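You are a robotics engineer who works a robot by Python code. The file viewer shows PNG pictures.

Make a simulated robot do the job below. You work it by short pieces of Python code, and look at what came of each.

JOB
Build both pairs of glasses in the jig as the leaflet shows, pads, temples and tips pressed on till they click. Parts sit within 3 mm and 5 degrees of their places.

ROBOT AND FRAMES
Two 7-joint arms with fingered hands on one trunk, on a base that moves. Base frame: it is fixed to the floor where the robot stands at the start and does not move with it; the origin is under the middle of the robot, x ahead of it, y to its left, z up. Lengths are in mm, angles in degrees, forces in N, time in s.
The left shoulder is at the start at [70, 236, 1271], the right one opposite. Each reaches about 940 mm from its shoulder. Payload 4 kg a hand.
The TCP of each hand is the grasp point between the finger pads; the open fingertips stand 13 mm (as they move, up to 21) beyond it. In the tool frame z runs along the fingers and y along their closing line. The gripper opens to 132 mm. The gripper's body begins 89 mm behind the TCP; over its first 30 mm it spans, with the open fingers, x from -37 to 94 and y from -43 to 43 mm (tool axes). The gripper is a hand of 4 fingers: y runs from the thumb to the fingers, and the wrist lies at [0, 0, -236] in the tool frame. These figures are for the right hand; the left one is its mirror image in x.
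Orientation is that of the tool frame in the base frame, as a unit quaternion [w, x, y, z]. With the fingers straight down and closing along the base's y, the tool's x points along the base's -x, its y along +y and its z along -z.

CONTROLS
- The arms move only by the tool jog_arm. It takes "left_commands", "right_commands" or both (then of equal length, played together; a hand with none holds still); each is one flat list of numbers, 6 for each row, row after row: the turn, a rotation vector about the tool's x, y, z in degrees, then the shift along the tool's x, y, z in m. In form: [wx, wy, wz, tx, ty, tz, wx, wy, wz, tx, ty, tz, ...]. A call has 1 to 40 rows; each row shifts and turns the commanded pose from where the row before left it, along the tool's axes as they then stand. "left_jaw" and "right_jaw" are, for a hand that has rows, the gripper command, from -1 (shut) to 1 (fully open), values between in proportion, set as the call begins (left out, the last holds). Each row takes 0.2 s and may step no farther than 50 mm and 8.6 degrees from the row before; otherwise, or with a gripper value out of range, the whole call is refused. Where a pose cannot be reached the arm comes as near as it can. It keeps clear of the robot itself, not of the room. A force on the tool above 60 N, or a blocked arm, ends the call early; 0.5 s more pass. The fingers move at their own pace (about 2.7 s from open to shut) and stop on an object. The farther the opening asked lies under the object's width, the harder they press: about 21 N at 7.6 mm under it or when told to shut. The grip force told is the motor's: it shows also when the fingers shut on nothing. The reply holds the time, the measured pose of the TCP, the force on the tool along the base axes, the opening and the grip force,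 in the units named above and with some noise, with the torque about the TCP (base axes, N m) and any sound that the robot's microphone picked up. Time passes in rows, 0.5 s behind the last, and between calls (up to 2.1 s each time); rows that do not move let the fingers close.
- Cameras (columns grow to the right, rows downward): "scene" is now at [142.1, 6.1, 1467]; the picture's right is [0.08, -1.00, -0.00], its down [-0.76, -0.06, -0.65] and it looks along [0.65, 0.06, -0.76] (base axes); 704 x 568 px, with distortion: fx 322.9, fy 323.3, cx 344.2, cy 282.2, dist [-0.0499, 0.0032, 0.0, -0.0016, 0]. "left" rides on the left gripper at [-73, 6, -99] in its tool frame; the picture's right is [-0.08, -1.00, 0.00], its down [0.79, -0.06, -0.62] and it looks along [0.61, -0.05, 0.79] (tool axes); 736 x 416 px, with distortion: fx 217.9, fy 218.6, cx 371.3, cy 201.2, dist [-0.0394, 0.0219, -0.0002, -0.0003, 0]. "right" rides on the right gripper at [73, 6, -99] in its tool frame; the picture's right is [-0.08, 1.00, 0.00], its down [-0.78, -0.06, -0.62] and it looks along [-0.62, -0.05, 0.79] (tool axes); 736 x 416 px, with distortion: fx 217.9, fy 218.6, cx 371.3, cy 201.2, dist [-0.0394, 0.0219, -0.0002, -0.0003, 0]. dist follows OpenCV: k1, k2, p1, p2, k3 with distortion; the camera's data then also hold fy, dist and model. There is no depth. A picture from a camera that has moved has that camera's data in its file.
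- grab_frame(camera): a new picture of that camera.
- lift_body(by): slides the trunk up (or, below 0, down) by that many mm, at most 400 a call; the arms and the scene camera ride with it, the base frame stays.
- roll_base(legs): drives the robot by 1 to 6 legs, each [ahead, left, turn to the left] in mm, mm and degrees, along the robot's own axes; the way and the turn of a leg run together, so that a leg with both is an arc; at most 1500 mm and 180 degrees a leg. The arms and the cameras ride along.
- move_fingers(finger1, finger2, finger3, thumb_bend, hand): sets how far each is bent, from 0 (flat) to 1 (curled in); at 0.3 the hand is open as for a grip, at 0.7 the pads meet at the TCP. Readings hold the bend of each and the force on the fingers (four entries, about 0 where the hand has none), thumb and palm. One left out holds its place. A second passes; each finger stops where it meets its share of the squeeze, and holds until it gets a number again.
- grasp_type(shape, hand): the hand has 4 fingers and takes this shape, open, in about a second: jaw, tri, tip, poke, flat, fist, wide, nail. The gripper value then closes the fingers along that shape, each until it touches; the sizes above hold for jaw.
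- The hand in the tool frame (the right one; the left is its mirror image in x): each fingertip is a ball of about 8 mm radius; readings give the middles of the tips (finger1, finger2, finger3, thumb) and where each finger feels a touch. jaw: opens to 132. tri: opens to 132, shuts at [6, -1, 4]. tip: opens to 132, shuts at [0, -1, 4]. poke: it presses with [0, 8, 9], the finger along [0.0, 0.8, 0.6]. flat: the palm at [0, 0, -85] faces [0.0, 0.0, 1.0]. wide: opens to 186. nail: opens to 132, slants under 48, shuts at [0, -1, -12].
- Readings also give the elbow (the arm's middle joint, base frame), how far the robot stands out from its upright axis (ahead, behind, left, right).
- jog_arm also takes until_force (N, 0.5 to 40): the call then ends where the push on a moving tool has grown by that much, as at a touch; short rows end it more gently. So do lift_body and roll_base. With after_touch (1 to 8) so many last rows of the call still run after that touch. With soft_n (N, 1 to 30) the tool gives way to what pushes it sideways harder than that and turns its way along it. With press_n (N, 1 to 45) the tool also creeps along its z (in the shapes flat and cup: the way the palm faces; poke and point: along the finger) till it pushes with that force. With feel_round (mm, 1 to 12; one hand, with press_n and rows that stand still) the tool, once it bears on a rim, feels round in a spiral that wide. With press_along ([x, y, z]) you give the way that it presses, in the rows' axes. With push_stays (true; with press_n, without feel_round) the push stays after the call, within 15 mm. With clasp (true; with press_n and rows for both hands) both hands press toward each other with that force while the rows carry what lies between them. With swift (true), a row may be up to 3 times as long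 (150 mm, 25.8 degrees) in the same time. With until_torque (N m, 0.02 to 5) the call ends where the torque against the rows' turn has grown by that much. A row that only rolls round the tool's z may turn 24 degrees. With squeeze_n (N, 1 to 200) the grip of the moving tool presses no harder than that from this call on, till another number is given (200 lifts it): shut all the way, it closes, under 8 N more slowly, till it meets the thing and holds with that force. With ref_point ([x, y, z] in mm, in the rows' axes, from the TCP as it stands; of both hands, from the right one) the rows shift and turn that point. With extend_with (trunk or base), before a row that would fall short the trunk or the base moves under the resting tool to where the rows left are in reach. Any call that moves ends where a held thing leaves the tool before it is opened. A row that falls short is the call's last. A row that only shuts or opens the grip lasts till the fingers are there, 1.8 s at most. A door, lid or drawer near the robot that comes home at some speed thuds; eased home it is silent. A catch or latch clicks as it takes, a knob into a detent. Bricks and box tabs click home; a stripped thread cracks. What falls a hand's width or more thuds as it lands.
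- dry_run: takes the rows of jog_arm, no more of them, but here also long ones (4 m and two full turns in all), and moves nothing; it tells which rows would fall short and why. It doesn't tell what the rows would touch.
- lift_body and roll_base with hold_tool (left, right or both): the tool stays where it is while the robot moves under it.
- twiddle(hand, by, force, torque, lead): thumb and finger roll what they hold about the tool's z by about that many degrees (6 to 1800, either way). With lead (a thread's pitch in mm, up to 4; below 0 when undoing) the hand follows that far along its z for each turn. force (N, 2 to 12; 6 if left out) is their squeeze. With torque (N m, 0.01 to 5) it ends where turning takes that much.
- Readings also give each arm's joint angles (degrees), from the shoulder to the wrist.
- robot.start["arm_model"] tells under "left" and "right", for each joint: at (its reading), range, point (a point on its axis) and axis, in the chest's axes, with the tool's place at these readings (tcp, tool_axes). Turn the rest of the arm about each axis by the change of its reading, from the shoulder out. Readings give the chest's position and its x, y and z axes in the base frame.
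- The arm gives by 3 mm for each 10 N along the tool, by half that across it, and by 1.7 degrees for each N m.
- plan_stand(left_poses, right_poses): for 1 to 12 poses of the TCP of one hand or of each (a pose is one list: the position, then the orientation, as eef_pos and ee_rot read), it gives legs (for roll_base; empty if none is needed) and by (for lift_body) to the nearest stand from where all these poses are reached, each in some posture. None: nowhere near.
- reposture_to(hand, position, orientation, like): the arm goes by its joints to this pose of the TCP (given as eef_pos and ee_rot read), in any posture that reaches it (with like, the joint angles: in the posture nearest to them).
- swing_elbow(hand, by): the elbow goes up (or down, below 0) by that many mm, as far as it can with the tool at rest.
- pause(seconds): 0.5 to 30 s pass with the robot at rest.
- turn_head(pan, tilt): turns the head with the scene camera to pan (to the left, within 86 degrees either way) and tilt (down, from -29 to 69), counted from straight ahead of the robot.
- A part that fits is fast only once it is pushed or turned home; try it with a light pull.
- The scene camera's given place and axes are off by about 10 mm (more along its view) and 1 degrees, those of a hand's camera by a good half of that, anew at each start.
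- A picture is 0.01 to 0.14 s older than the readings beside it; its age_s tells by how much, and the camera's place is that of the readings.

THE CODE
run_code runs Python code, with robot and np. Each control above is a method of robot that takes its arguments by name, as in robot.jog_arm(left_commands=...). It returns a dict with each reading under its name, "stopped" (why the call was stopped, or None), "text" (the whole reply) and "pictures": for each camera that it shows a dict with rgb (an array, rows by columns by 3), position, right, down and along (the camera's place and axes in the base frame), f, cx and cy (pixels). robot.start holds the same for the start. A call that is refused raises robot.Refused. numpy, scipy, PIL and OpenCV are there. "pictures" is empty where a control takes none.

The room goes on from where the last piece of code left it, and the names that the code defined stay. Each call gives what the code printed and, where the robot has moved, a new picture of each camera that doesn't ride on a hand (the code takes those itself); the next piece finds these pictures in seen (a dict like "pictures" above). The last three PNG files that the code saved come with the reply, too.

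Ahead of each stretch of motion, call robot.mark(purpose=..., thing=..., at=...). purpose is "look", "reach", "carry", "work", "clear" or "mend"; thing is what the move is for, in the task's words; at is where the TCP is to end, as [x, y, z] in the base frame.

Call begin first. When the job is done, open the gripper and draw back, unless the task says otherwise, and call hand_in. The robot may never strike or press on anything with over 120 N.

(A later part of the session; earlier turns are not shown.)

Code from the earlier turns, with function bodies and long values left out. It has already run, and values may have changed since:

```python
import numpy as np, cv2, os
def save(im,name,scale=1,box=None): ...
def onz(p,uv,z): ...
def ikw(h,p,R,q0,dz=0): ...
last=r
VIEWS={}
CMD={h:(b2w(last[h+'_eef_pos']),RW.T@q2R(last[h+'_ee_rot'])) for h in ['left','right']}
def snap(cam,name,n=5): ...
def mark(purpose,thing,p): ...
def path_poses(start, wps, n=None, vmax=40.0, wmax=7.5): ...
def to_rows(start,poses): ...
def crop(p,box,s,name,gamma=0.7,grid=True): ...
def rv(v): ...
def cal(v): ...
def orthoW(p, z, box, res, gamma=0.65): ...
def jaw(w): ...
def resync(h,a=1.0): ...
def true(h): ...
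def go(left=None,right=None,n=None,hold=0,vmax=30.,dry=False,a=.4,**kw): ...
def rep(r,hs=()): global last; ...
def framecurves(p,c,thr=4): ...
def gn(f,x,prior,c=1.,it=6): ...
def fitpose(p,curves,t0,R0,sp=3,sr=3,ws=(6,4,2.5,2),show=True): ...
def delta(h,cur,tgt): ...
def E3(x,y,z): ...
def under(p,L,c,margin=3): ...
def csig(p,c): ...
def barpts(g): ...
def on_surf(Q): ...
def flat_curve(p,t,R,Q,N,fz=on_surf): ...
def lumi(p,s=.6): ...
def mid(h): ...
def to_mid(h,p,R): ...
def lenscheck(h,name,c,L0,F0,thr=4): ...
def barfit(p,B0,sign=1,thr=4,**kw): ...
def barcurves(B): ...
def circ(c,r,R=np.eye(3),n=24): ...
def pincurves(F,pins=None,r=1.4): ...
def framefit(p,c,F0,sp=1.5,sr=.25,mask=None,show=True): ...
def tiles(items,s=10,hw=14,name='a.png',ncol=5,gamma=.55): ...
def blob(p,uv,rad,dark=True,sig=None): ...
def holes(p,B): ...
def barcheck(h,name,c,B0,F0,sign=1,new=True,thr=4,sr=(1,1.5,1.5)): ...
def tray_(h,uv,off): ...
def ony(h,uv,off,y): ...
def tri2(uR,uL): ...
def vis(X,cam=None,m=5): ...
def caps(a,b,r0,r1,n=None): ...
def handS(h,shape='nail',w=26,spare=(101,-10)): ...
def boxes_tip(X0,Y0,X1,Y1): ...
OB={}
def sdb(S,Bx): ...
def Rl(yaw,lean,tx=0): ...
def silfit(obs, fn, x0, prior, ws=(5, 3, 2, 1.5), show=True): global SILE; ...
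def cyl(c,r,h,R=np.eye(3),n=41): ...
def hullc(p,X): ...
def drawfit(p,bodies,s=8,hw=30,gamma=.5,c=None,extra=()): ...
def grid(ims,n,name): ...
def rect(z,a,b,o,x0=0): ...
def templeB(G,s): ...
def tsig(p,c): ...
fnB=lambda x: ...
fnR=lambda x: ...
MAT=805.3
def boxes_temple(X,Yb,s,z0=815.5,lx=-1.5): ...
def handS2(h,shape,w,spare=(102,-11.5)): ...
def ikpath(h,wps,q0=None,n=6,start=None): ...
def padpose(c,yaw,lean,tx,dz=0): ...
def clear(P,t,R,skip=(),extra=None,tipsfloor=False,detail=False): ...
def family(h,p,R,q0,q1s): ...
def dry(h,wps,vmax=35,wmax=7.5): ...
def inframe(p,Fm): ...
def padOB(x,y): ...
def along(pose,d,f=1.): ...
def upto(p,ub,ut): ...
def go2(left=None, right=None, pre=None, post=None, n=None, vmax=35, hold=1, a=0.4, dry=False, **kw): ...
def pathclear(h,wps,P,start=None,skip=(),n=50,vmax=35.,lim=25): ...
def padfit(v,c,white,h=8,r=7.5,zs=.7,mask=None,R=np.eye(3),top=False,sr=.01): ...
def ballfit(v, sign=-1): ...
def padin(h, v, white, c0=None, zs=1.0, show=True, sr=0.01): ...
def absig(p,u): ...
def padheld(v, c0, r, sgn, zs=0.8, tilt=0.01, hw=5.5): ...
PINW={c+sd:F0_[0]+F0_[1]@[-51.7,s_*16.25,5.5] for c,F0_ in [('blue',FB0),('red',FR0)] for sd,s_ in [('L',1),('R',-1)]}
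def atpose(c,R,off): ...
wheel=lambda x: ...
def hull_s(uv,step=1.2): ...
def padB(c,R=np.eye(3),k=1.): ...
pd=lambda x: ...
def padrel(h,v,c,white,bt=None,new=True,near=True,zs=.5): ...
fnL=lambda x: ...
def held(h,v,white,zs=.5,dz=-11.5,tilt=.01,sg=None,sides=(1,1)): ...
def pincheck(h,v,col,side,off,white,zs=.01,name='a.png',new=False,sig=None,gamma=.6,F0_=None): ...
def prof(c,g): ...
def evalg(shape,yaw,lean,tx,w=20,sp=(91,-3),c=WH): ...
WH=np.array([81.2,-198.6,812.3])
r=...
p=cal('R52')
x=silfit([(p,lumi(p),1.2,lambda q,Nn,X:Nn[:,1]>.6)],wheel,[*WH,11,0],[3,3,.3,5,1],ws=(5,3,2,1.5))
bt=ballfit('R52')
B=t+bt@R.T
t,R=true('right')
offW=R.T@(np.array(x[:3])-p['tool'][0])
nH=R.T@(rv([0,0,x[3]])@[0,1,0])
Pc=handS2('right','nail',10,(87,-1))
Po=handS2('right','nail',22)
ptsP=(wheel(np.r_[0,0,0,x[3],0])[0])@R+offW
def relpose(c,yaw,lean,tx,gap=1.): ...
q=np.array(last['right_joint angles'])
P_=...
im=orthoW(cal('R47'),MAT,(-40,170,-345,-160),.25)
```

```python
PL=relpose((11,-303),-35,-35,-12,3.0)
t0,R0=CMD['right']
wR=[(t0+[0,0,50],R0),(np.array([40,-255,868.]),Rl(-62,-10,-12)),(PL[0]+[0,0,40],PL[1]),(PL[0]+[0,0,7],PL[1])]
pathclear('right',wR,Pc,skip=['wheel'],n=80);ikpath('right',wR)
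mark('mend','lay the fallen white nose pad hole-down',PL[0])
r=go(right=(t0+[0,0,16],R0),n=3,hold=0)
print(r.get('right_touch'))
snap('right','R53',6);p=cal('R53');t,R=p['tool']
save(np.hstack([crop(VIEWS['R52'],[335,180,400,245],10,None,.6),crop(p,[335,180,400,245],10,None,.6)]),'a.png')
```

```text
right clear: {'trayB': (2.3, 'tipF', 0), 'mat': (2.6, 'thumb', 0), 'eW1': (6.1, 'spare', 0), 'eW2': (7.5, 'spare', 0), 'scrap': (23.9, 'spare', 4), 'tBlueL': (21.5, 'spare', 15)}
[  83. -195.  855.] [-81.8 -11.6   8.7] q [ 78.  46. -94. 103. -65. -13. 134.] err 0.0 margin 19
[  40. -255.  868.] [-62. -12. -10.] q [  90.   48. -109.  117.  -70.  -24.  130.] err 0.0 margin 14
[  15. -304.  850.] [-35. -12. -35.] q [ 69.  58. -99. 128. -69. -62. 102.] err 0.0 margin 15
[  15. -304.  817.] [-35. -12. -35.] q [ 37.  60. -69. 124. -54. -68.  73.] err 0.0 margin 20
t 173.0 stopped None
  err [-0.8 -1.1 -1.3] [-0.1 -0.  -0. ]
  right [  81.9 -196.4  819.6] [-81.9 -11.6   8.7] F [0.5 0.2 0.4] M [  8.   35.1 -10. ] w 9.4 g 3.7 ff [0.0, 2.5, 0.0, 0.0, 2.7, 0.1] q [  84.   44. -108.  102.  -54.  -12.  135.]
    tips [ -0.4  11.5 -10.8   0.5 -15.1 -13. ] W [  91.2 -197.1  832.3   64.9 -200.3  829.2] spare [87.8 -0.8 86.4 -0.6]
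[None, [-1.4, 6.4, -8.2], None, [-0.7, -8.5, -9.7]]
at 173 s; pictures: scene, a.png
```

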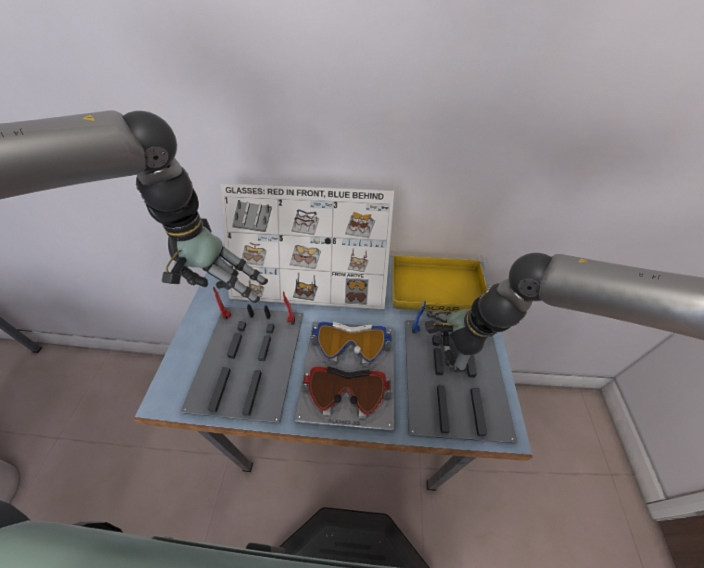

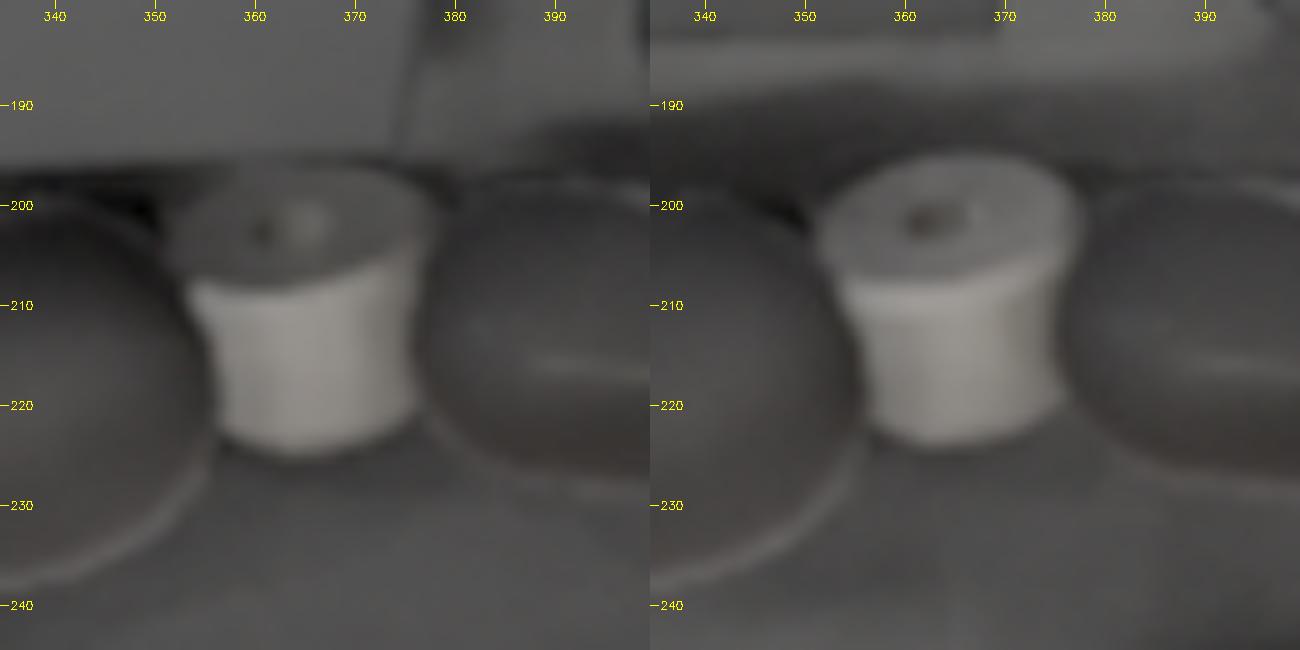

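```python
wR=[(t0+[0,0,50],R0),(np.array([40,-255,868.]),Rl(-62,-10,-12)),(PL[0]+[0,0,42],PL[1]),(PL[0]+[0,0,18],PL[1])]
r=go2(right=wR,vmax=18,hold=1)
print(r.get('right_touch'))
snap('right','R54',6);p=cal('R54');t,R=p['tool']
save(np.hstack([crop(VIEWS['R53'],[335,180,400,245],10,None,.6),crop(p,[335,180,400,245],10,None,.6)]),'a.png')
crop(p,[100,0,636,416],2,'b.png')
```

```text
rows {'right': 14} every row is in reach
t 176.4 stopped None
  err [ 1.2 -1.1 -1.4] [-0.1 -0.1 -0. ]
  right [  16.4 -305.1  826.4] [-35.1 -12.1 -35. ] F [ 0.2  0.2 -1.4] w 9.1 g 4.3 ff [0.0, 2.2, 0.1, 0.1, 2.3, 0.2] q [  84.   53. -123.  126.  -54.  -61.  103.]
    tips [ -0.4  11.5 -10.8   0.5 -15.1 -13. ] W [  16.9 -294.1  837.7    0.2 -314.4  833.4] spare [87.8 -0.8 86.4 -0.6]
[None, [-1.0, 4.5, -9.7], None, [-0.6, -7.8, -9.9]]
at 176 s; pictures: scene, a.png, b.png
```

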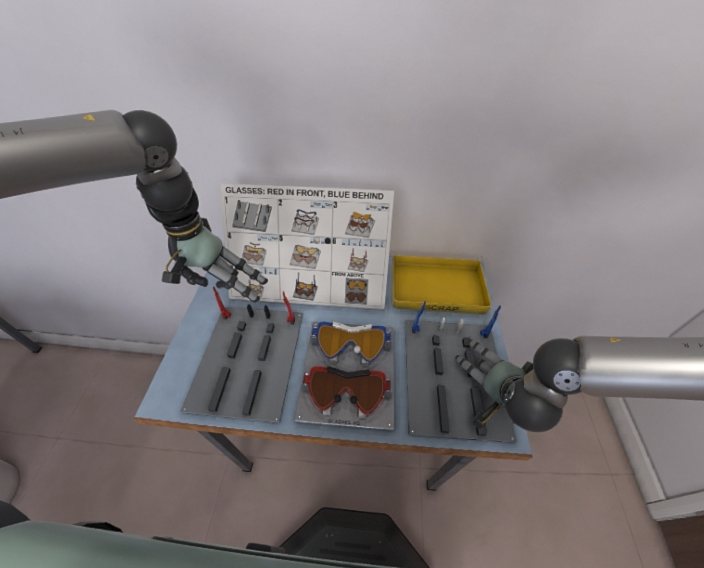

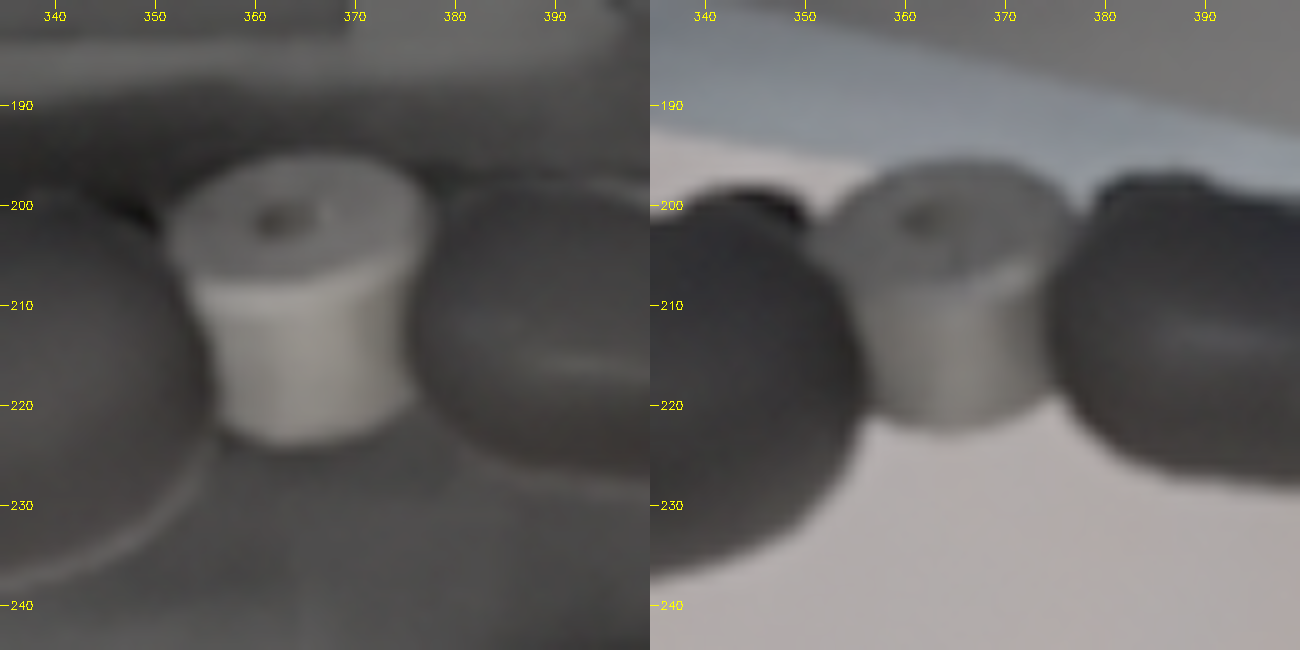

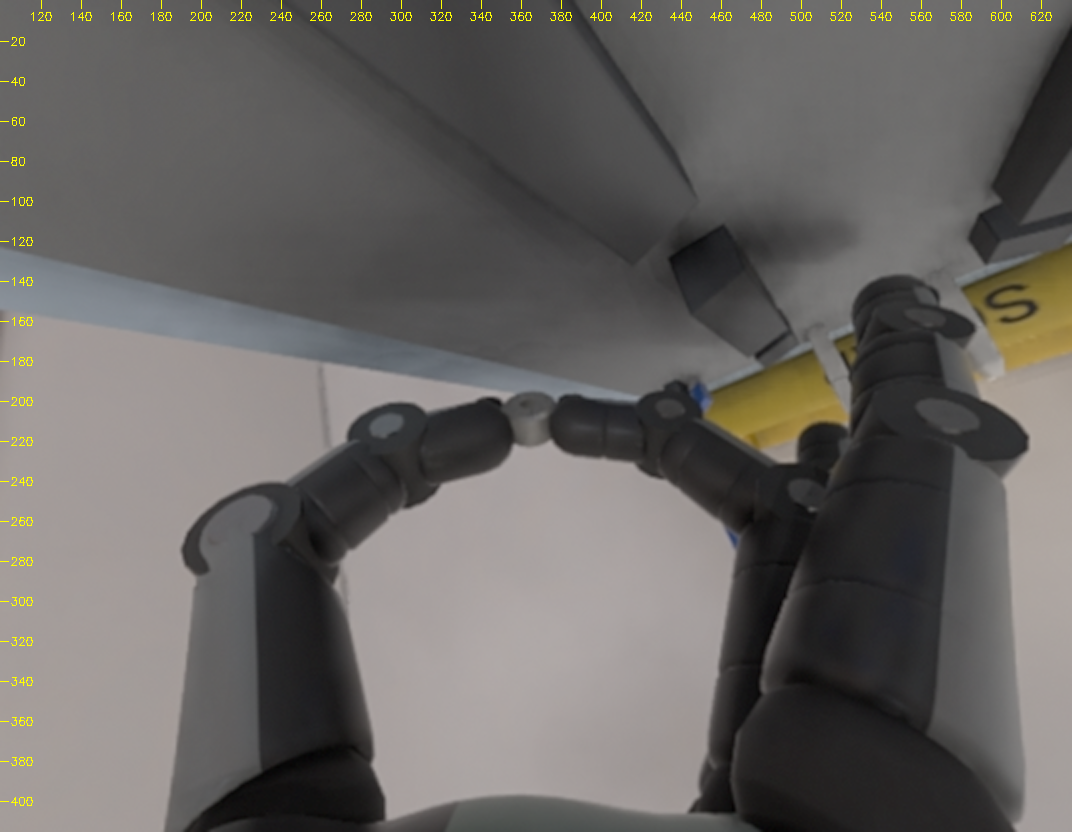

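```python
t,R=true('right');print(t,PL[0],CMD['right'][0])
t0,R0=CMD['right'];dz=t[2]-PL[0][2]
off=(PL[0]-t)*[.6,.6,0]
poses=[(t0+off+[0,0,-z],R0) for z in [4,8,11.5,dz-2.5,dz-1.2,dz,dz+1]]
r=robot.jog_arm(right_commands=to_rows(CMD['right'],poses).ravel().tolist(),until_force=1.6)
rep(r,('right',));CMD['right']=poses[-1];resync('right');print(r['right_finger forces'],r['right_fingertips'],r.get('right_touch'),np.round(r['right_joint angles']))
snap('right','R55',6);p=cal('R55');t,R=p['tool'];print('pad low',(t+ptsP@R.T)[:,2].min()-MAT)
crop(p,[290,140,470,260],6,'a.png',.6)
```

```text
[  16.4 -305.1  826.4] [  15.2 -304.   809.9] [  15.7 -304.5  827.3]
t 178.2 stopped None
  right [  14.9 -303.9  809.5] [-35.1 -12.1 -34.9] F [-0.3 -0.6 -0.2] w 9.0 g 3.9
[0.0, 2.3, 0.0, 0.1, 2.3, 0.0] [[22.9, 87.8, -0.8], [-0.4, 11.5, -10.8], [-23.5, 86.4, -0.6], [0.5, -15.1, -13.0]] [None, [-1.1, 5.0, -9.3], None, [-0.6, -8.2, -10.2]] [  82.   52. -125.  124.  -48.  -62.   98.]
pad low 2.6326389741587946
at 178 s; pictures: scene, a.png
```

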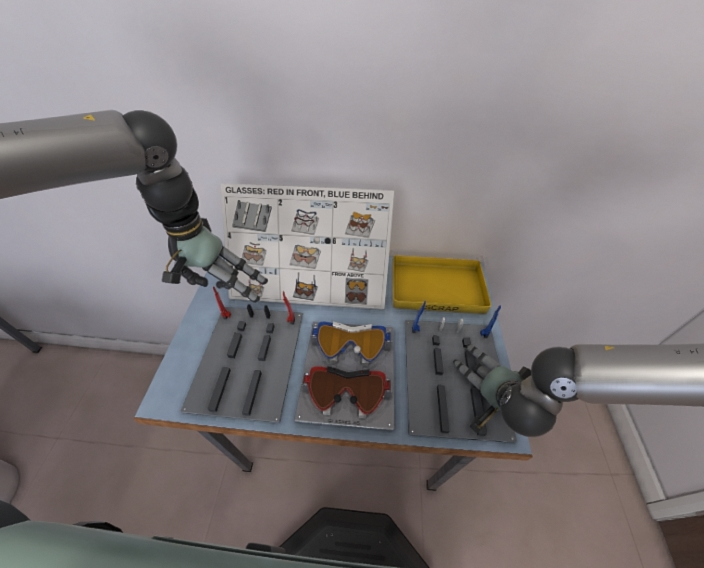

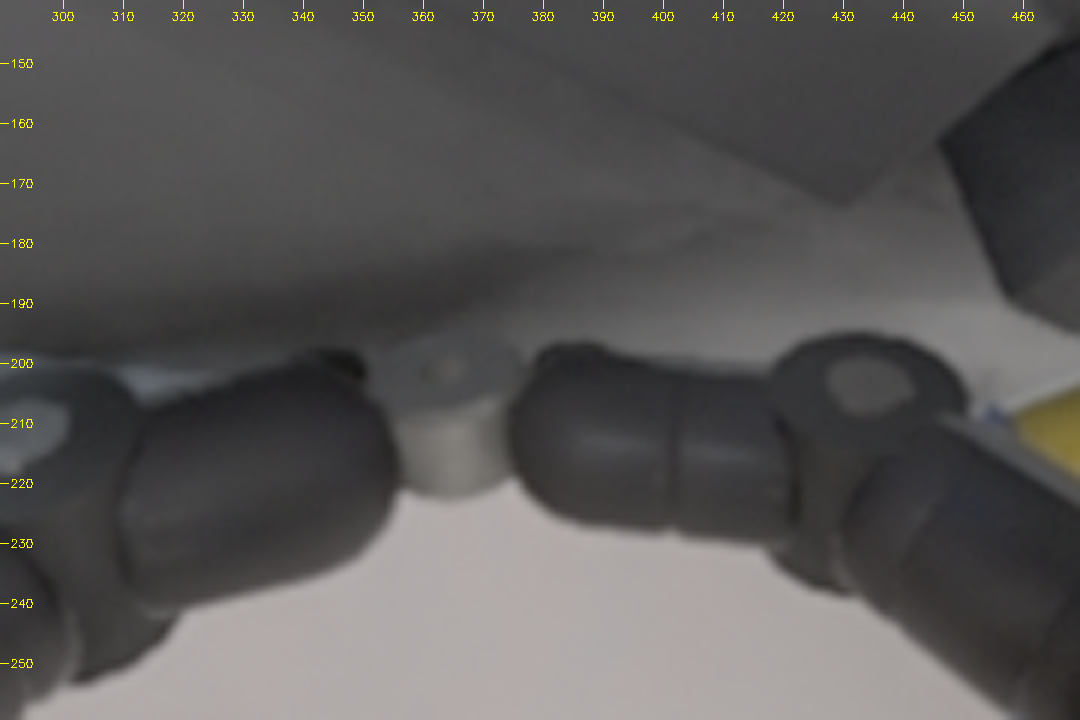

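```python
t0,R0=CMD['right']
rows=np.vstack([to_rows(CMD['right'],[(t0+[0,0,-.6],R0)]),np.zeros((3,6))]);CMD['right']=(t0+[0,0,-.6],R0)
r=robot.jog_arm(right_commands=rows.ravel().tolist(),right_jaw=jaw(20))
rep(r,('right',));resync('right',.5);print(r['right_finger forces'],r['right_fingertips'],r.get('right_touch'))
snap('right','R56',6);p=cal('R56');t,R=p['tool']
crop(p,[290,140,470,260],6,'a.png',.6)
```

```text
t 180.1 stopped None
  right [  14.7 -303.9  809.2] [-35.1 -12.  -35. ] F [0.3 0.3 2.8] w 21.1 g 0.0
[0.1, 0.2, 0.0, 0.0, 2.9, 0.0] [[22.9, 87.8, -0.8], [0.3, 17.4, -10.9], [-23.5, 86.4, -0.6], [0.0, -21.9, -14.2]] [None, None, None, [6.1, -24.4, -4.4]]
at 180 s; pictures: scene, a.png
```

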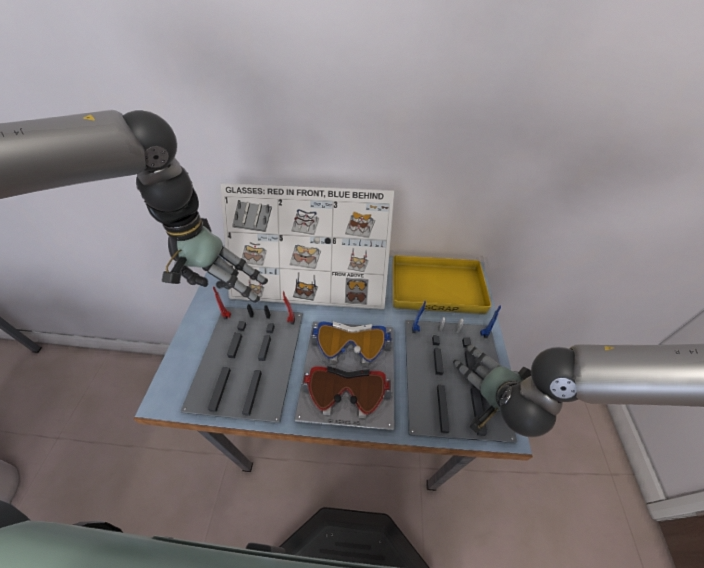

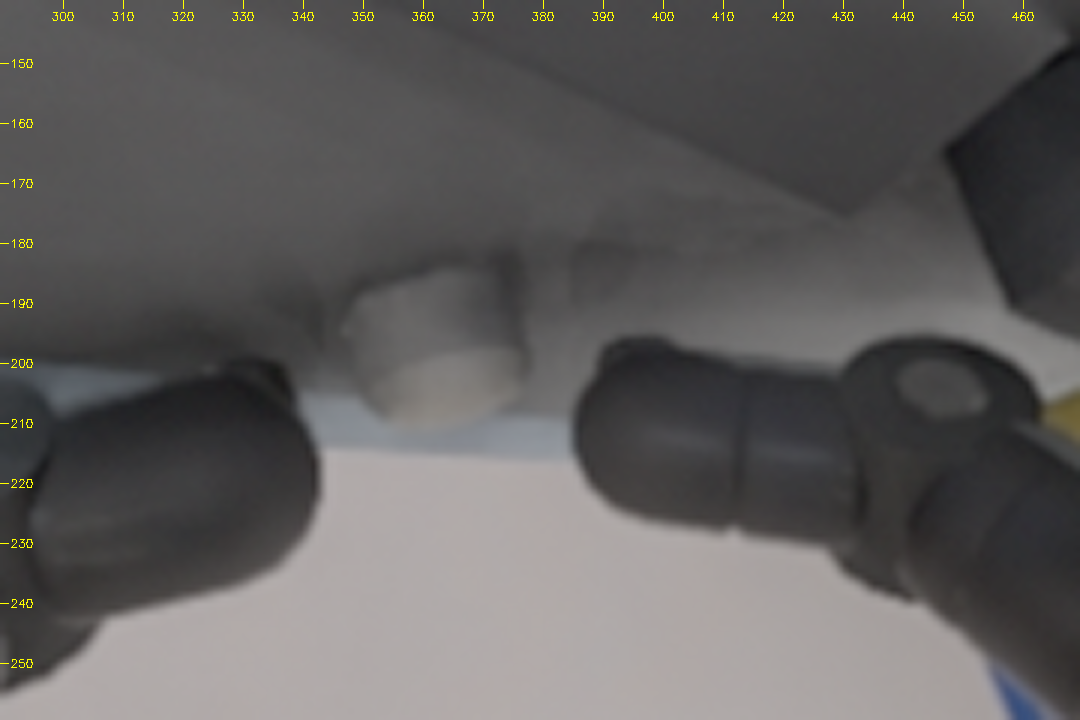

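```python
p=cal('R56');t,R=p['tool']
x=silfit([(p,lumi(p),1.0,lambda q,Nn,X:Nn[:,1]<.0)],pd,[*onz(p,[362.5,197],MAT+4.5)[:2],MAT,7.4,0,0,0],[5,5,.5,.15,.01,.01,.01],ws=(5,3,2,1.5))
save(drawfit(p,pd(x),12,35,.6),'a.png')
s=snap('scene','S41');print(VIEWS.keys().__len__())
OB.pop('wheel',None)
pW=np.array([x[0],x[1],MAT]);print(pW)
OB['padW']=[[pW[0]-7.4,pW[0]+7.4,pW[1]-7.4,pW[1]+7.4,800,MAT+9]]
Pmix=handS2('right','nail',21,(87,-1));Po=handS2('right','nail',21)
for yaw,lean,tx in [(-88,3,-3.5),(-88,6,-3.5),(-92,6,-3.5),(-80,4,-3.5)]:
    G=padpose(pW+[0,0,9.8],yaw,lean,tx)
    t0,R0=CMD['right']
    wR=[(t0+[0,0,26],R0),(t0+[-2,0,36],Rl(-55,-20,-9)),(G[0]+[0,0,28],G[1]),(G[0]+[0,0,13],G[1])]
    print(yaw,lean,tx,G[0]);pathclear('right',wR,Pmix,lim=10);pathclear('right',wR,Po,lim=10);ikpath('right',wR+[G])
    print(clear(handS2('right','nail',8,(80,3)),*G,skip=['padW'],detail=True))
```

```text
[   8.04 -302.18  805.29    7.37   -0.      0.     -0.  ] medres 0.35 [35] sd [1.03 0.73 0.48 0.14 0.01 0.01 0.01]
115
[   8.  -302.2  805.3]
-88 3 -3.5 [  10.1 -301.5  803.5]
right clear: {'padW': (1.2, 'tipT', 0), 'mat': (3.1, 'thumb', 0), 'trayB': (6.7, 'finger', 0)}
right clear: {'padW': (1.2, 'tipT', 0), 'mat': (3.1, 'thumb', 0), 'trayB': (6.7, 'finger', 0), 'tBlueR': (8.7, 'spare', 38)}
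[  15. -304.  835.] [-35.1 -12.1 -34.9] q [ 53.  60. -83. 126. -65. -65.  90.] err 0.0 margin 18
[  13. -304.  845.] [-55.  -9. -20.] q [  88.   50. -114.  121.  -73.  -35.  127.] err 0.0 margin 11
[  10. -301.  832.] [-88.   -3.5   3. ] q [  81.   57. -101.  109.  -68.  -12.  138.] err 0.0 margin 16
[  10. -301.  817.] [-88.   -3.5   3. ] q [  77.   57. -100.  107.  -68.  -13.  136.] err 0.0 margin 16
[  10. -301.  804.] [-88.   -3.5   3. ] q [ 74.  56. -98. 106. -67. -14. 135.] err 0.0 margin 17
[(-9.4, 'mat', 'spare'), (8.2, 'trayB', 'spare'), (34.5, 'tBlueR', 'spare'), (55.6, 'eW2', 'spare')]
-88 6 -3.5 [  10.1 -300.9  803.6]
right clear: {'padW': (1.2, 'tipT', 0), 'mat': (3.1, 'thumb', 0), 'trayB': (6.8, 'finger', 0)}
right clear: {'padW': (1.2, 'tipT', 0), 'mat': (3.1, 'thumb', 0), 'trayB': (6.8, 'finger', 0), 'tBlueR': (8.6, 'spare', 37)}
[  15. -304.  835.] [-35.1 -12.1 -34.9] q [ 53.  60. -83. 126. -65. -65.  90.] err 0.0 margin 18
[  13. -304.  845.] [-55.  -9. -20.] q [  88.   50. -114.  121.  -73.  -35.  127.] err 0.0 margin 11
[  10. -301.  832.] [-88.   -3.5   6. ] q [ 78.  59. -99. 109. -67. -10. 135.] err 0.0 margin 17
[  10. -301.  817.] [-88.   -3.5   6. ] q [ 75.  59. -97. 107. -66. -11. 133.] err 0.0 margin 18
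[  10. -301.  804.] [-88.   -3.5   6. ] q [ 72.  58. -95. 106. -65. -12. 132.] err 0.0 margin 19
[(-10.5, 'mat', 'spare'), (8.2, 'trayB', 'spare'), (34.4, 'tBlueR', 'spare'), (55.3, 'eW2', 'spare')]
-92 6 -3.5 [  10.2 -301.   803.6]
right clear: {'padW': (1.2, 'tipT', 0), 'mat': (3.3, 'thumb', 0), 'trayB': (6.9, 'finger', 0)}
right clear: {'padW': (1.2, 'tipT', 0), 'mat': (3.3, 'thumb', 0), 'trayB': (6.9, 'finger', 0), 'tBlueR': (9.1, 'spare', 35)}
[  15. -304.  835.] [-35.1 -12.1 -34.9] q [ 53.  60. -83. 126. -65. -65.  90.] err 0.0 margin 18
[  13. -304.  845.] [-55.  -9. -20.] q [  88.   50. -114.  121.  -73.  -35.  127.] err 0.0 margin 11
[  10. -301.  832.] [-92.   -3.5   6. ] q [ 77.  59. -98. 109. -67. -11. 139.] err 0.0 margin 17
[  10. -301.  817.] [-92.   -3.5   6. ] q [ 74.  59. -96. 107. -67. -12. 137.] err 0.0 margin 17
[  10. -301.  804.] [-92.   -3.5   6. ] q [ 71.  59. -94. 106. -66. -13. 136.] err 0.0 margin 18
[(-10.5, 'mat', 'spare'), (13.5, 'trayB', 'spare'), (32.4, 'tBlueR', 'spare'), (57.4, 'eW2', 'spare')]
-80 4 -3.5 [  10.  -301.   803.5]
right clear: {'padW': (1.1, 'tipT', 0), 'mat': (2.9, 'thumb', 0), 'trayB': (0.8, 'spare', 49)}
right clear: {'padW': (1.1, 'tipT', 0), 'mat': (2.9, 'thumb', 0), 'trayB': (6.6, 'finger', 0), 'tBlueR': (6.9, 'spare', 49)}
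[  15. -304.  835.] [-35.1 -12.1 -34.9] q [ 53.  60. -83. 126. -65. -65.  90.] err 0.0 margin 18
[  13. -304.  845.] [-55.  -9. -20.] q [  88.   50. -114.  121.  -73.  -35.  127.] err 0.0 margin 11
[  10. -301.  832.] [-80.   -3.5   4. ] q [  81.   58. -102.  108.  -67.  -10.  129.] err 0.0 margin 17
[  10. -301.  817.] [-80.   -3.5   4. ] q [  78.   57. -100.  107.  -67.  -11.  127.] err 0.0 margin 17
[  10. -301.  804.] [-80.   -3.5   4. ] q [ 75.  57. -99. 105. -66. -12. 126.] err 0.0 margin 18
[(-9.8, 'mat', 'spare'), (-2.6, 'trayB', 'spare'), (29.7, 'tBlueR', 'spare'), (53.9, 'eW2', 'spare')]
at 180 s; pictures: a.png
```

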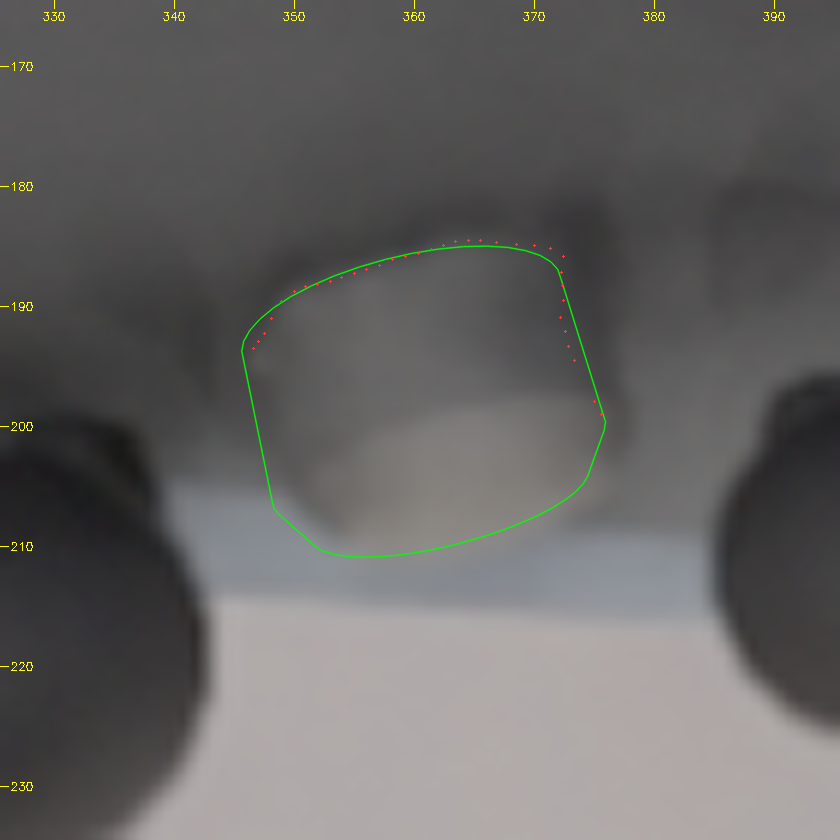

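```python
G=padpose(pW+[0,0,9.8],-90,6,-3.5)
t0,R0=CMD['right']
wR=[(t0+[0,0,26],R0),(t0+[-2,0,36],Rl(-55,-20,-9)),(G[0]+[0,0,30],G[1]),(G[0]+[0,0,14],G[1])]
mark('mend','grip the white nose pad anew, upright',wR[-1][0])
r=go2(right=wR,vmax=16,hold=1)
x,m,im=padrel('right','R57',pW,True);save(im,'a.png')
```

```text
rows {'right': 14} every row is in reach
t 183.3 stopped None
  err [-0.6 -1.1  0.1] [ 0.2  0.1 -0.2]
  right [   9.6 -302.   817.6] [-89.8  -3.4   5.8] F [-0.3  0.8 -0.2] w 20.3 g 0.1 ff [0.1, 0.0, 0.1, 0.0, 0.1, 0.0] q [  81.   58. -105.  109.  -63.  -10.  137.]
    tips [ -0.4  17.6 -10.9   0.5 -20.1 -12.1] W [  26.5 -303.5  829.5  -11.2 -302.8  828.5] spare [ 98.7  -9.  101.8 -11.8]
[   6.06 -301.05  805.29    7.41   -0.      0.     -0.  ] medres 0.07 [54] sd [0.13 0.34 0.49 0.1  0.01 0.01 0.01]
right balls-pad [ 22.   -2.2  24.3 -16.1  -3.2  23.1] mid off [ 3.5 -2.7] along pinch 3.48 tool x -2.76 balls [ -0.2  19.2 -10.9  -1.  -19.  -12.1]
at 183 s; pictures: scene, a.png
```

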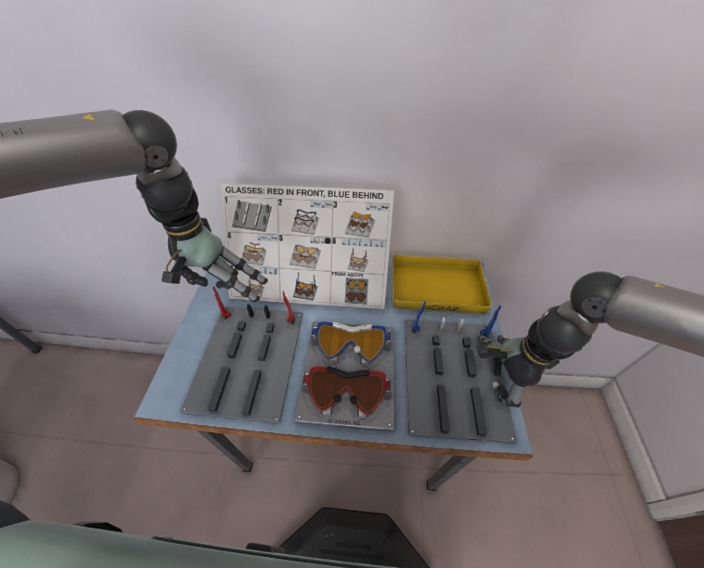

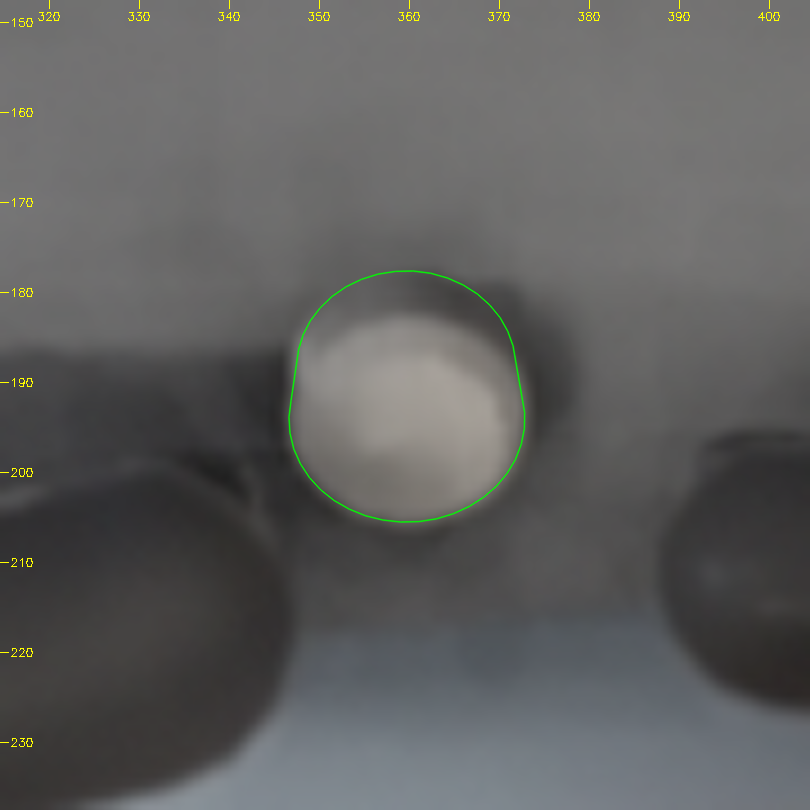

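```python
t0,R0=CMD['right']
poses=[(t0+[-2.4,1.6,-1.5],R0),(t0+[-3.1,2.0,-4],R0),(t0+[-3.1,2.0,-7.5],R0),(t0+[-3.1,2.0,-9.5],R0)]
r=robot.jog_arm(right_commands=to_rows(CMD['right'],poses).ravel().tolist());rep(r,('right',));CMD['right']=poses[-1];resync('right',.4)
pW=np.array([6.1,-301,MAT])
x,m,im=padrel('right','R58',pW,True);save(im,'a.png');print(r['right_fingertips'])
```

```text
t 184.5 stopped None
  right [   5.9 -298.6  808.5] [-89.9  -3.6   5.9] F [-0.1 -1.1  0.5] w 20.3 g 0.2
[   5.68 -300.67  805.36    7.47   -0.      0.     -0.  ] medres 0.09 [62] sd [0.1  0.36 0.48 0.08 0.01 0.01 0.01]
right balls-pad [ 19.1   0.9  15.2 -19.7   0.2  13.9] mid off [0.3 0.6] along pinch 0.28 tool x 0.58 balls [ -0.1  19.6 -10.9  -0.6 -19.2 -12.1]
[[23.4, 98.7, -9.0], [-0.4, 17.6, -10.9], [-22.7, 101.8, -11.8], [0.5, -20.1, -12.1]]
at 184 s; pictures: scene, a.png
```

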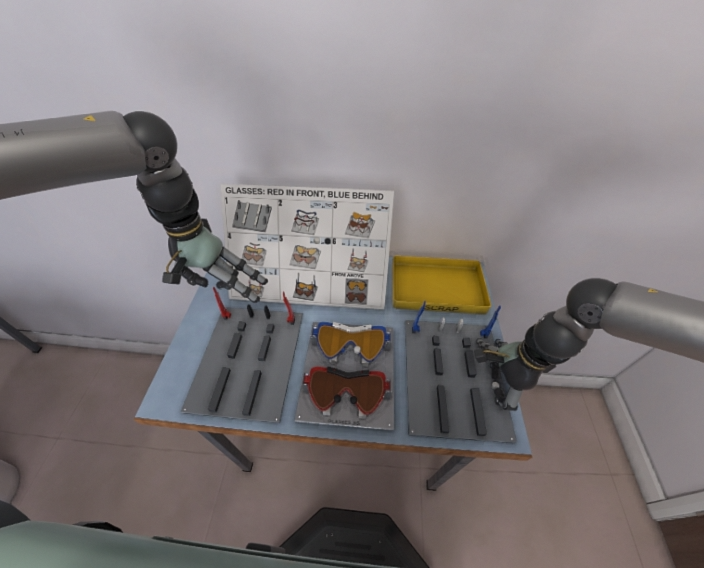

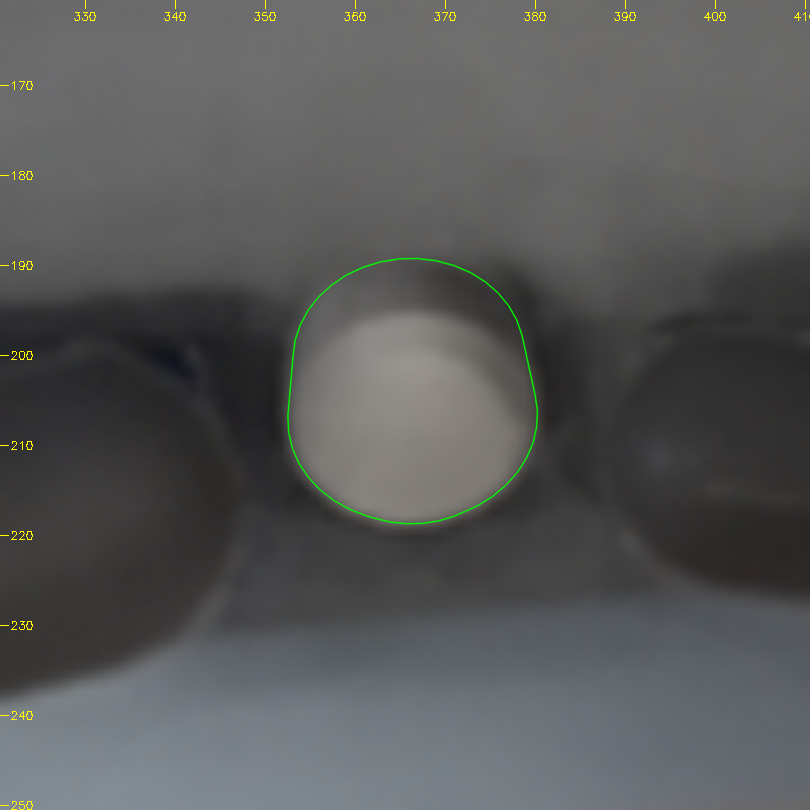

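```python
t0,R0=CMD['right']
poses=[(t0+[-.2,-.7,-1.3*k],R0) for k in range(1,7)]
r=robot.jog_arm(right_commands=to_rows(CMD['right'],poses).ravel().tolist(),until_force=1.8);rep(r,('right',));resync('right')
print(r['right_finger forces'],r['right_fingertips'],r.get('right_touch'))
x,m,im=padrel('right','R59',pW,True);save(im,'a.png')
```

```text
t 186.3 stopped stopped in row 6 (right hand): the force on the tool changed by as much as was asked; the commanded pose now lies on the row's line, as far along as the tool got
  right [   6.3 -299.4  803.5] [-89.9  -3.5   5.8] F [0.2 0.2 0. ] w 20.3 g 0.1
[0.0, 0.0, 0.0, 0.0, 0.0, 0.0] [[23.4, 98.7, -9.0], [-0.4, 17.6, -10.9], [-22.7, 101.8, -11.8], [-0.4, -20.6, -12.8]] None
[   6.39 -300.82  805.35    7.48   -0.     -0.     -0.  ] medres 0.11 [75] sd [0.09 0.36 0.48 0.08 0.01 0.01 0.01]
right balls-pad [ 15.8   2.8  10.2 -19.8   0.    9.7] mid off [-1.4  1.4] along pinch -1.44 tool x 1.42 balls [  2.5  16.6 -10.9  -0.  -19.  -12.8]
at 186 s; pictures: scene, a.png
```

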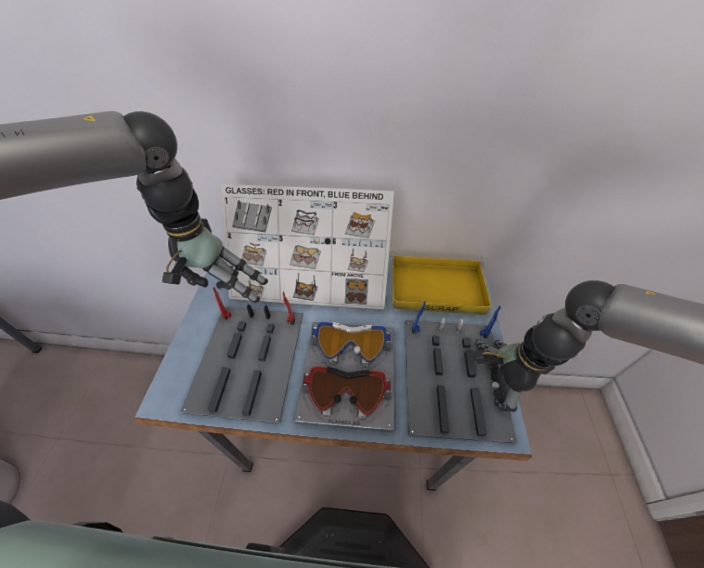

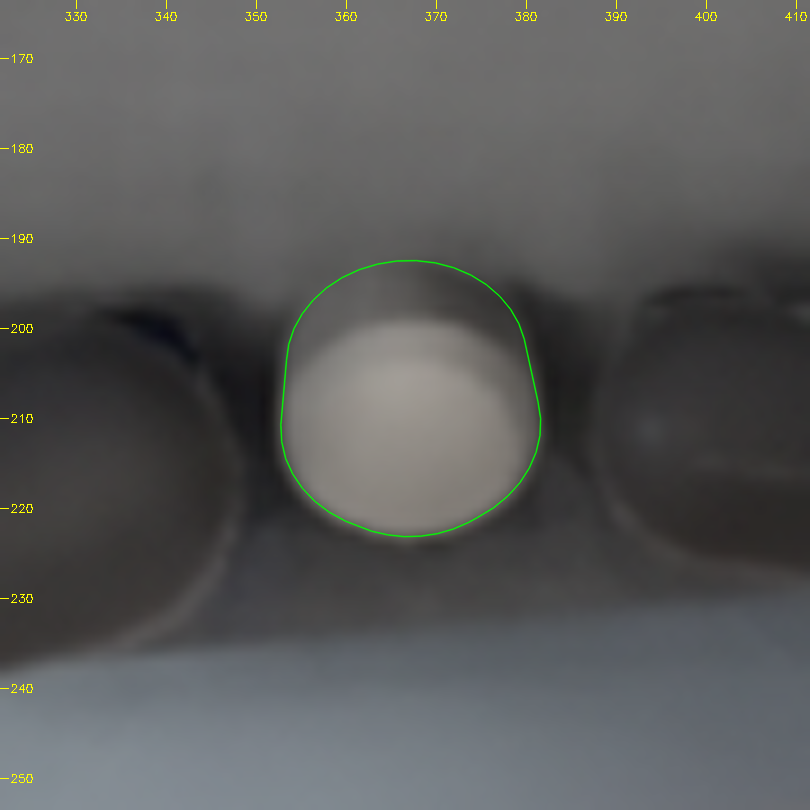

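```python
bt0=np.array([[-.1,19.5,-10.9],[-.3,-19.1,-12.8]])
x,m,im=padrel('right','R59',pW,True,bt=bt0,new=False)
t,R=true('right');pa=[float(v) for v in R.T@[0,0,-1]]
r=robot.jog_arm(right_commands=[0]*6*3,press_n=3,press_along=pa);rep(r,('right',));print(r['right_finger forces'],r['right_fingertips'],r.get('right_touch'))
r=robot.jog_arm(right_commands=[0]*6*6,right_jaw=jaw(3),squeeze_n=5.5,press_n=3,press_along=pa);rep(r,('right',));resync('right');print(r['right_finger forces'],r['right_fingertips'],r.get('right_touch'))
snap('right','R60',6);x,o,im=held('right','R60',True);save(im,'a.png')
```

```text
[   6.39 -300.82  805.35    7.48   -0.     -0.     -0.  ] medres 0.11 [75] sd [0.09 0.36 0.48 0.08 0.01 0.01 0.01]
right balls-pad [ 18.7   0.2  10.2 -19.9  -0.3   9.7] mid off [-0. -0.] along pinch -0.03 tool x -0.01 balls [ -0.1  19.5 -10.9  -0.3 -19.1 -12.8]
t 187.4 stopped None
  right [   6.5 -298.7  803.3] [-89.9  -3.4   5.8] F [-0.8  0.5  3. ] w 20.5 g 0.0
[0.1, 0.0, 0.0, 0.1, 2.3, 0.1] [[23.4, 98.7, -9.0], [-0.4, 17.6, -10.9], [-22.7, 101.8, -11.8], [0.5, -18.9, -12.8]] [None, None, None, [-2.9, -21.1, -4.0]]
t 189.4 stopped None
  right [   7.2 -299.6  803.5] [-89.9  -4.1   5.8] F [ 0.8 -0.2  5.1] w 10.4 g 4.6
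[0.8, 4.0, 2.5, 0.1, 5.0, 0.1] [[22.9, 87.4, 0.1], [-0.7, 12.2, -11.1], [-22.7, 92.0, -4.7], [-0.5, -15.2, -12.8]] [[21.5, 86.8, 6.9], [0.3, 5.5, -9.2], [-23.3, 90.8, 1.6], [-0.7, -8.2, -9.9]]
[   6.1  -302.    803.91    7.45    0.      0.      0.  ] medres 0.2 [12, 20] sd [0.28 0.39 0.48 0.05 0.01 0.01 0.01]
right in tool [-2.3 -1.1 -0.7]
at 189 s; pictures: scene, a.png
```

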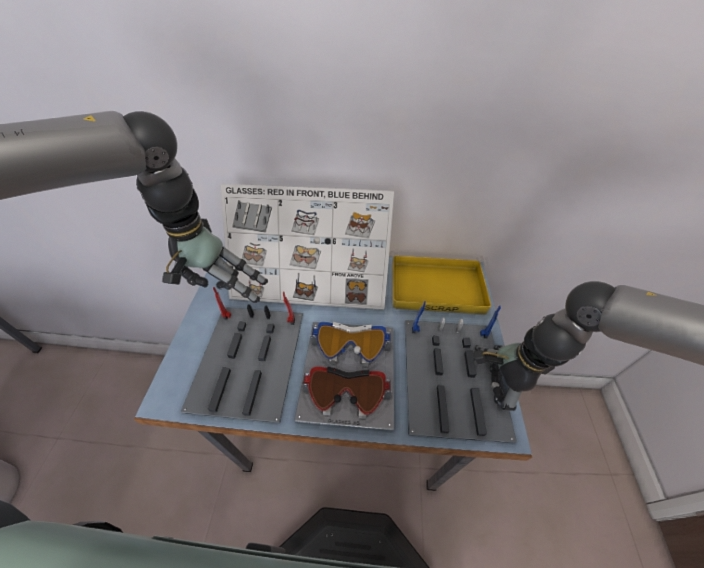

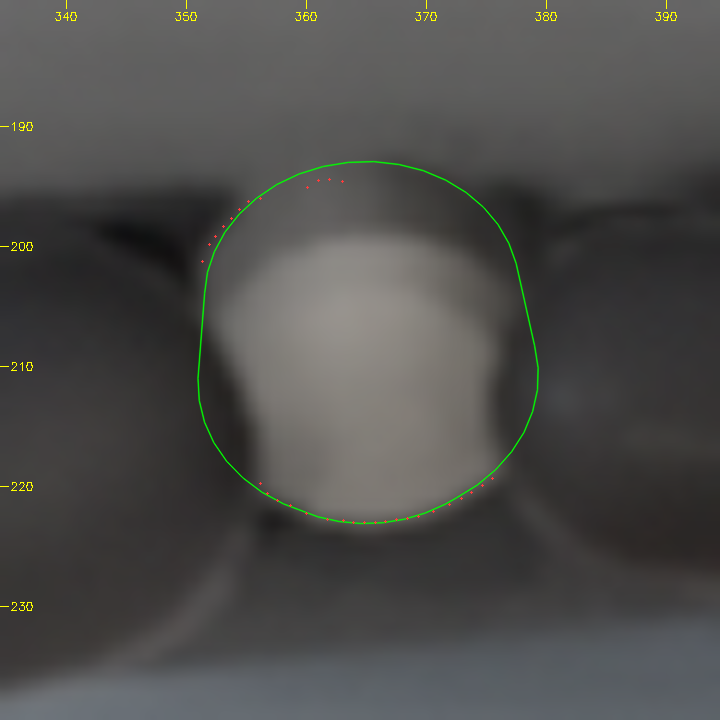

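```python
t0,R0=CMD['right'];mark('carry','white nose pad to the blue frame',PINW['blueL']+[0,0,2])
r=go(right=(t0+[0,0,16],R0),n=3,hold=2)
print(r.get('right_touch'))
snap('right','R61',6);x,o,im=held('right','R61',True);save(im,'a.png')
```

```text
t 190.5 stopped None
  err [ 0.1  0.6 -1.7] [-0.   0.6  0.4]
  right [   7.3 -299.   817.8] [-89.9  -3.5   6.2] F [ 0.4 -0.6 -0.1] M [15.1 16.5 10. ] w 9.6 g 4.9 ff [0.1, 3.1, 0.1, 0.0, 3.4, 0.1] q [  81.   59. -106.  109.  -62.  -10.  137.]
    tips [ -0.7  12.2 -11.1  -0.5 -15.2 -12.8] W [  18.8 -300.9  829.5   -8.7 -300.9  829.5] spare [90.5 -2.7 84.6  0.7]
[None, [-0.1, 4.9, -8.1], None, [-0.4, -8.4, -8.8]]
[   6.48 -300.57  818.18    7.46   -0.      0.      0.  ] medres 0.11 [33, 22] sd [0.15 0.3  0.45 0.05 0.01 0.01 0.01]
right in tool [-1.5 -0.8 -0.6]
at 191 s; pictures: scene, a.png
```

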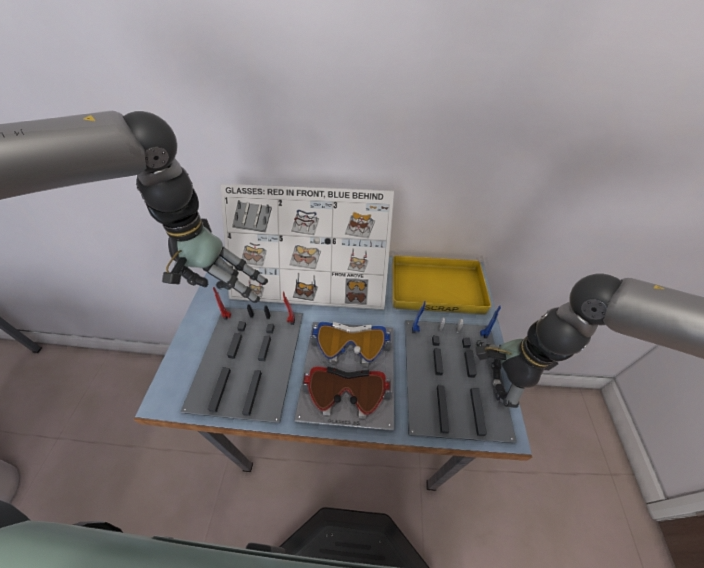

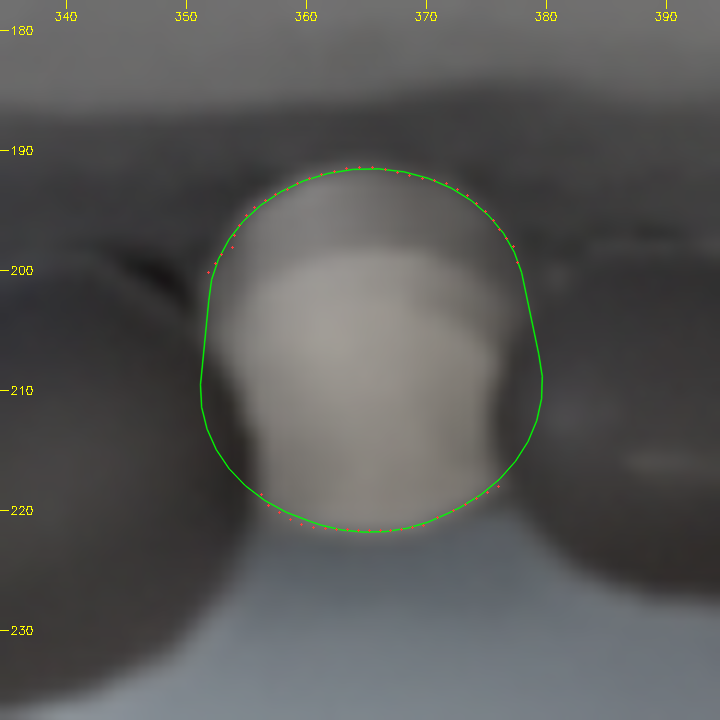

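```python
r=robot.pause(seconds=3);rep(r,('right',));print(r['right_finger forces'],r['right_fingertips'],r.get('right_touch'))
snap('right','R62',6);x,o,im=held('right','R62',True);save(im,'a.png')
```

```text
t 193.5 stopped None
  right [   7.  -299.3  817.7] [-90.   -3.5   6.2] F [0.  0.4 0. ] w 9.6 g 5.8
[0.0, 3.2, 0.1, 0.0, 3.4, 0.0] [[22.9, 90.5, -2.7], [-0.7, 12.2, -11.1], [-22.7, 84.6, 0.7], [-0.5, -15.2, -12.8]] [None, [-0.4, 6.2, -8.1], None, [-1.0, -8.1, -8.4]]
[   6.17 -300.92  818.09    7.46   -0.      0.     -0.  ] medres 0.1 [33, 22] sd [0.15 0.3  0.45 0.05 0.01 0.01 0.01]
right in tool [-1.5 -0.8 -0.6]
at 194 s; pictures: scene, a.png
```

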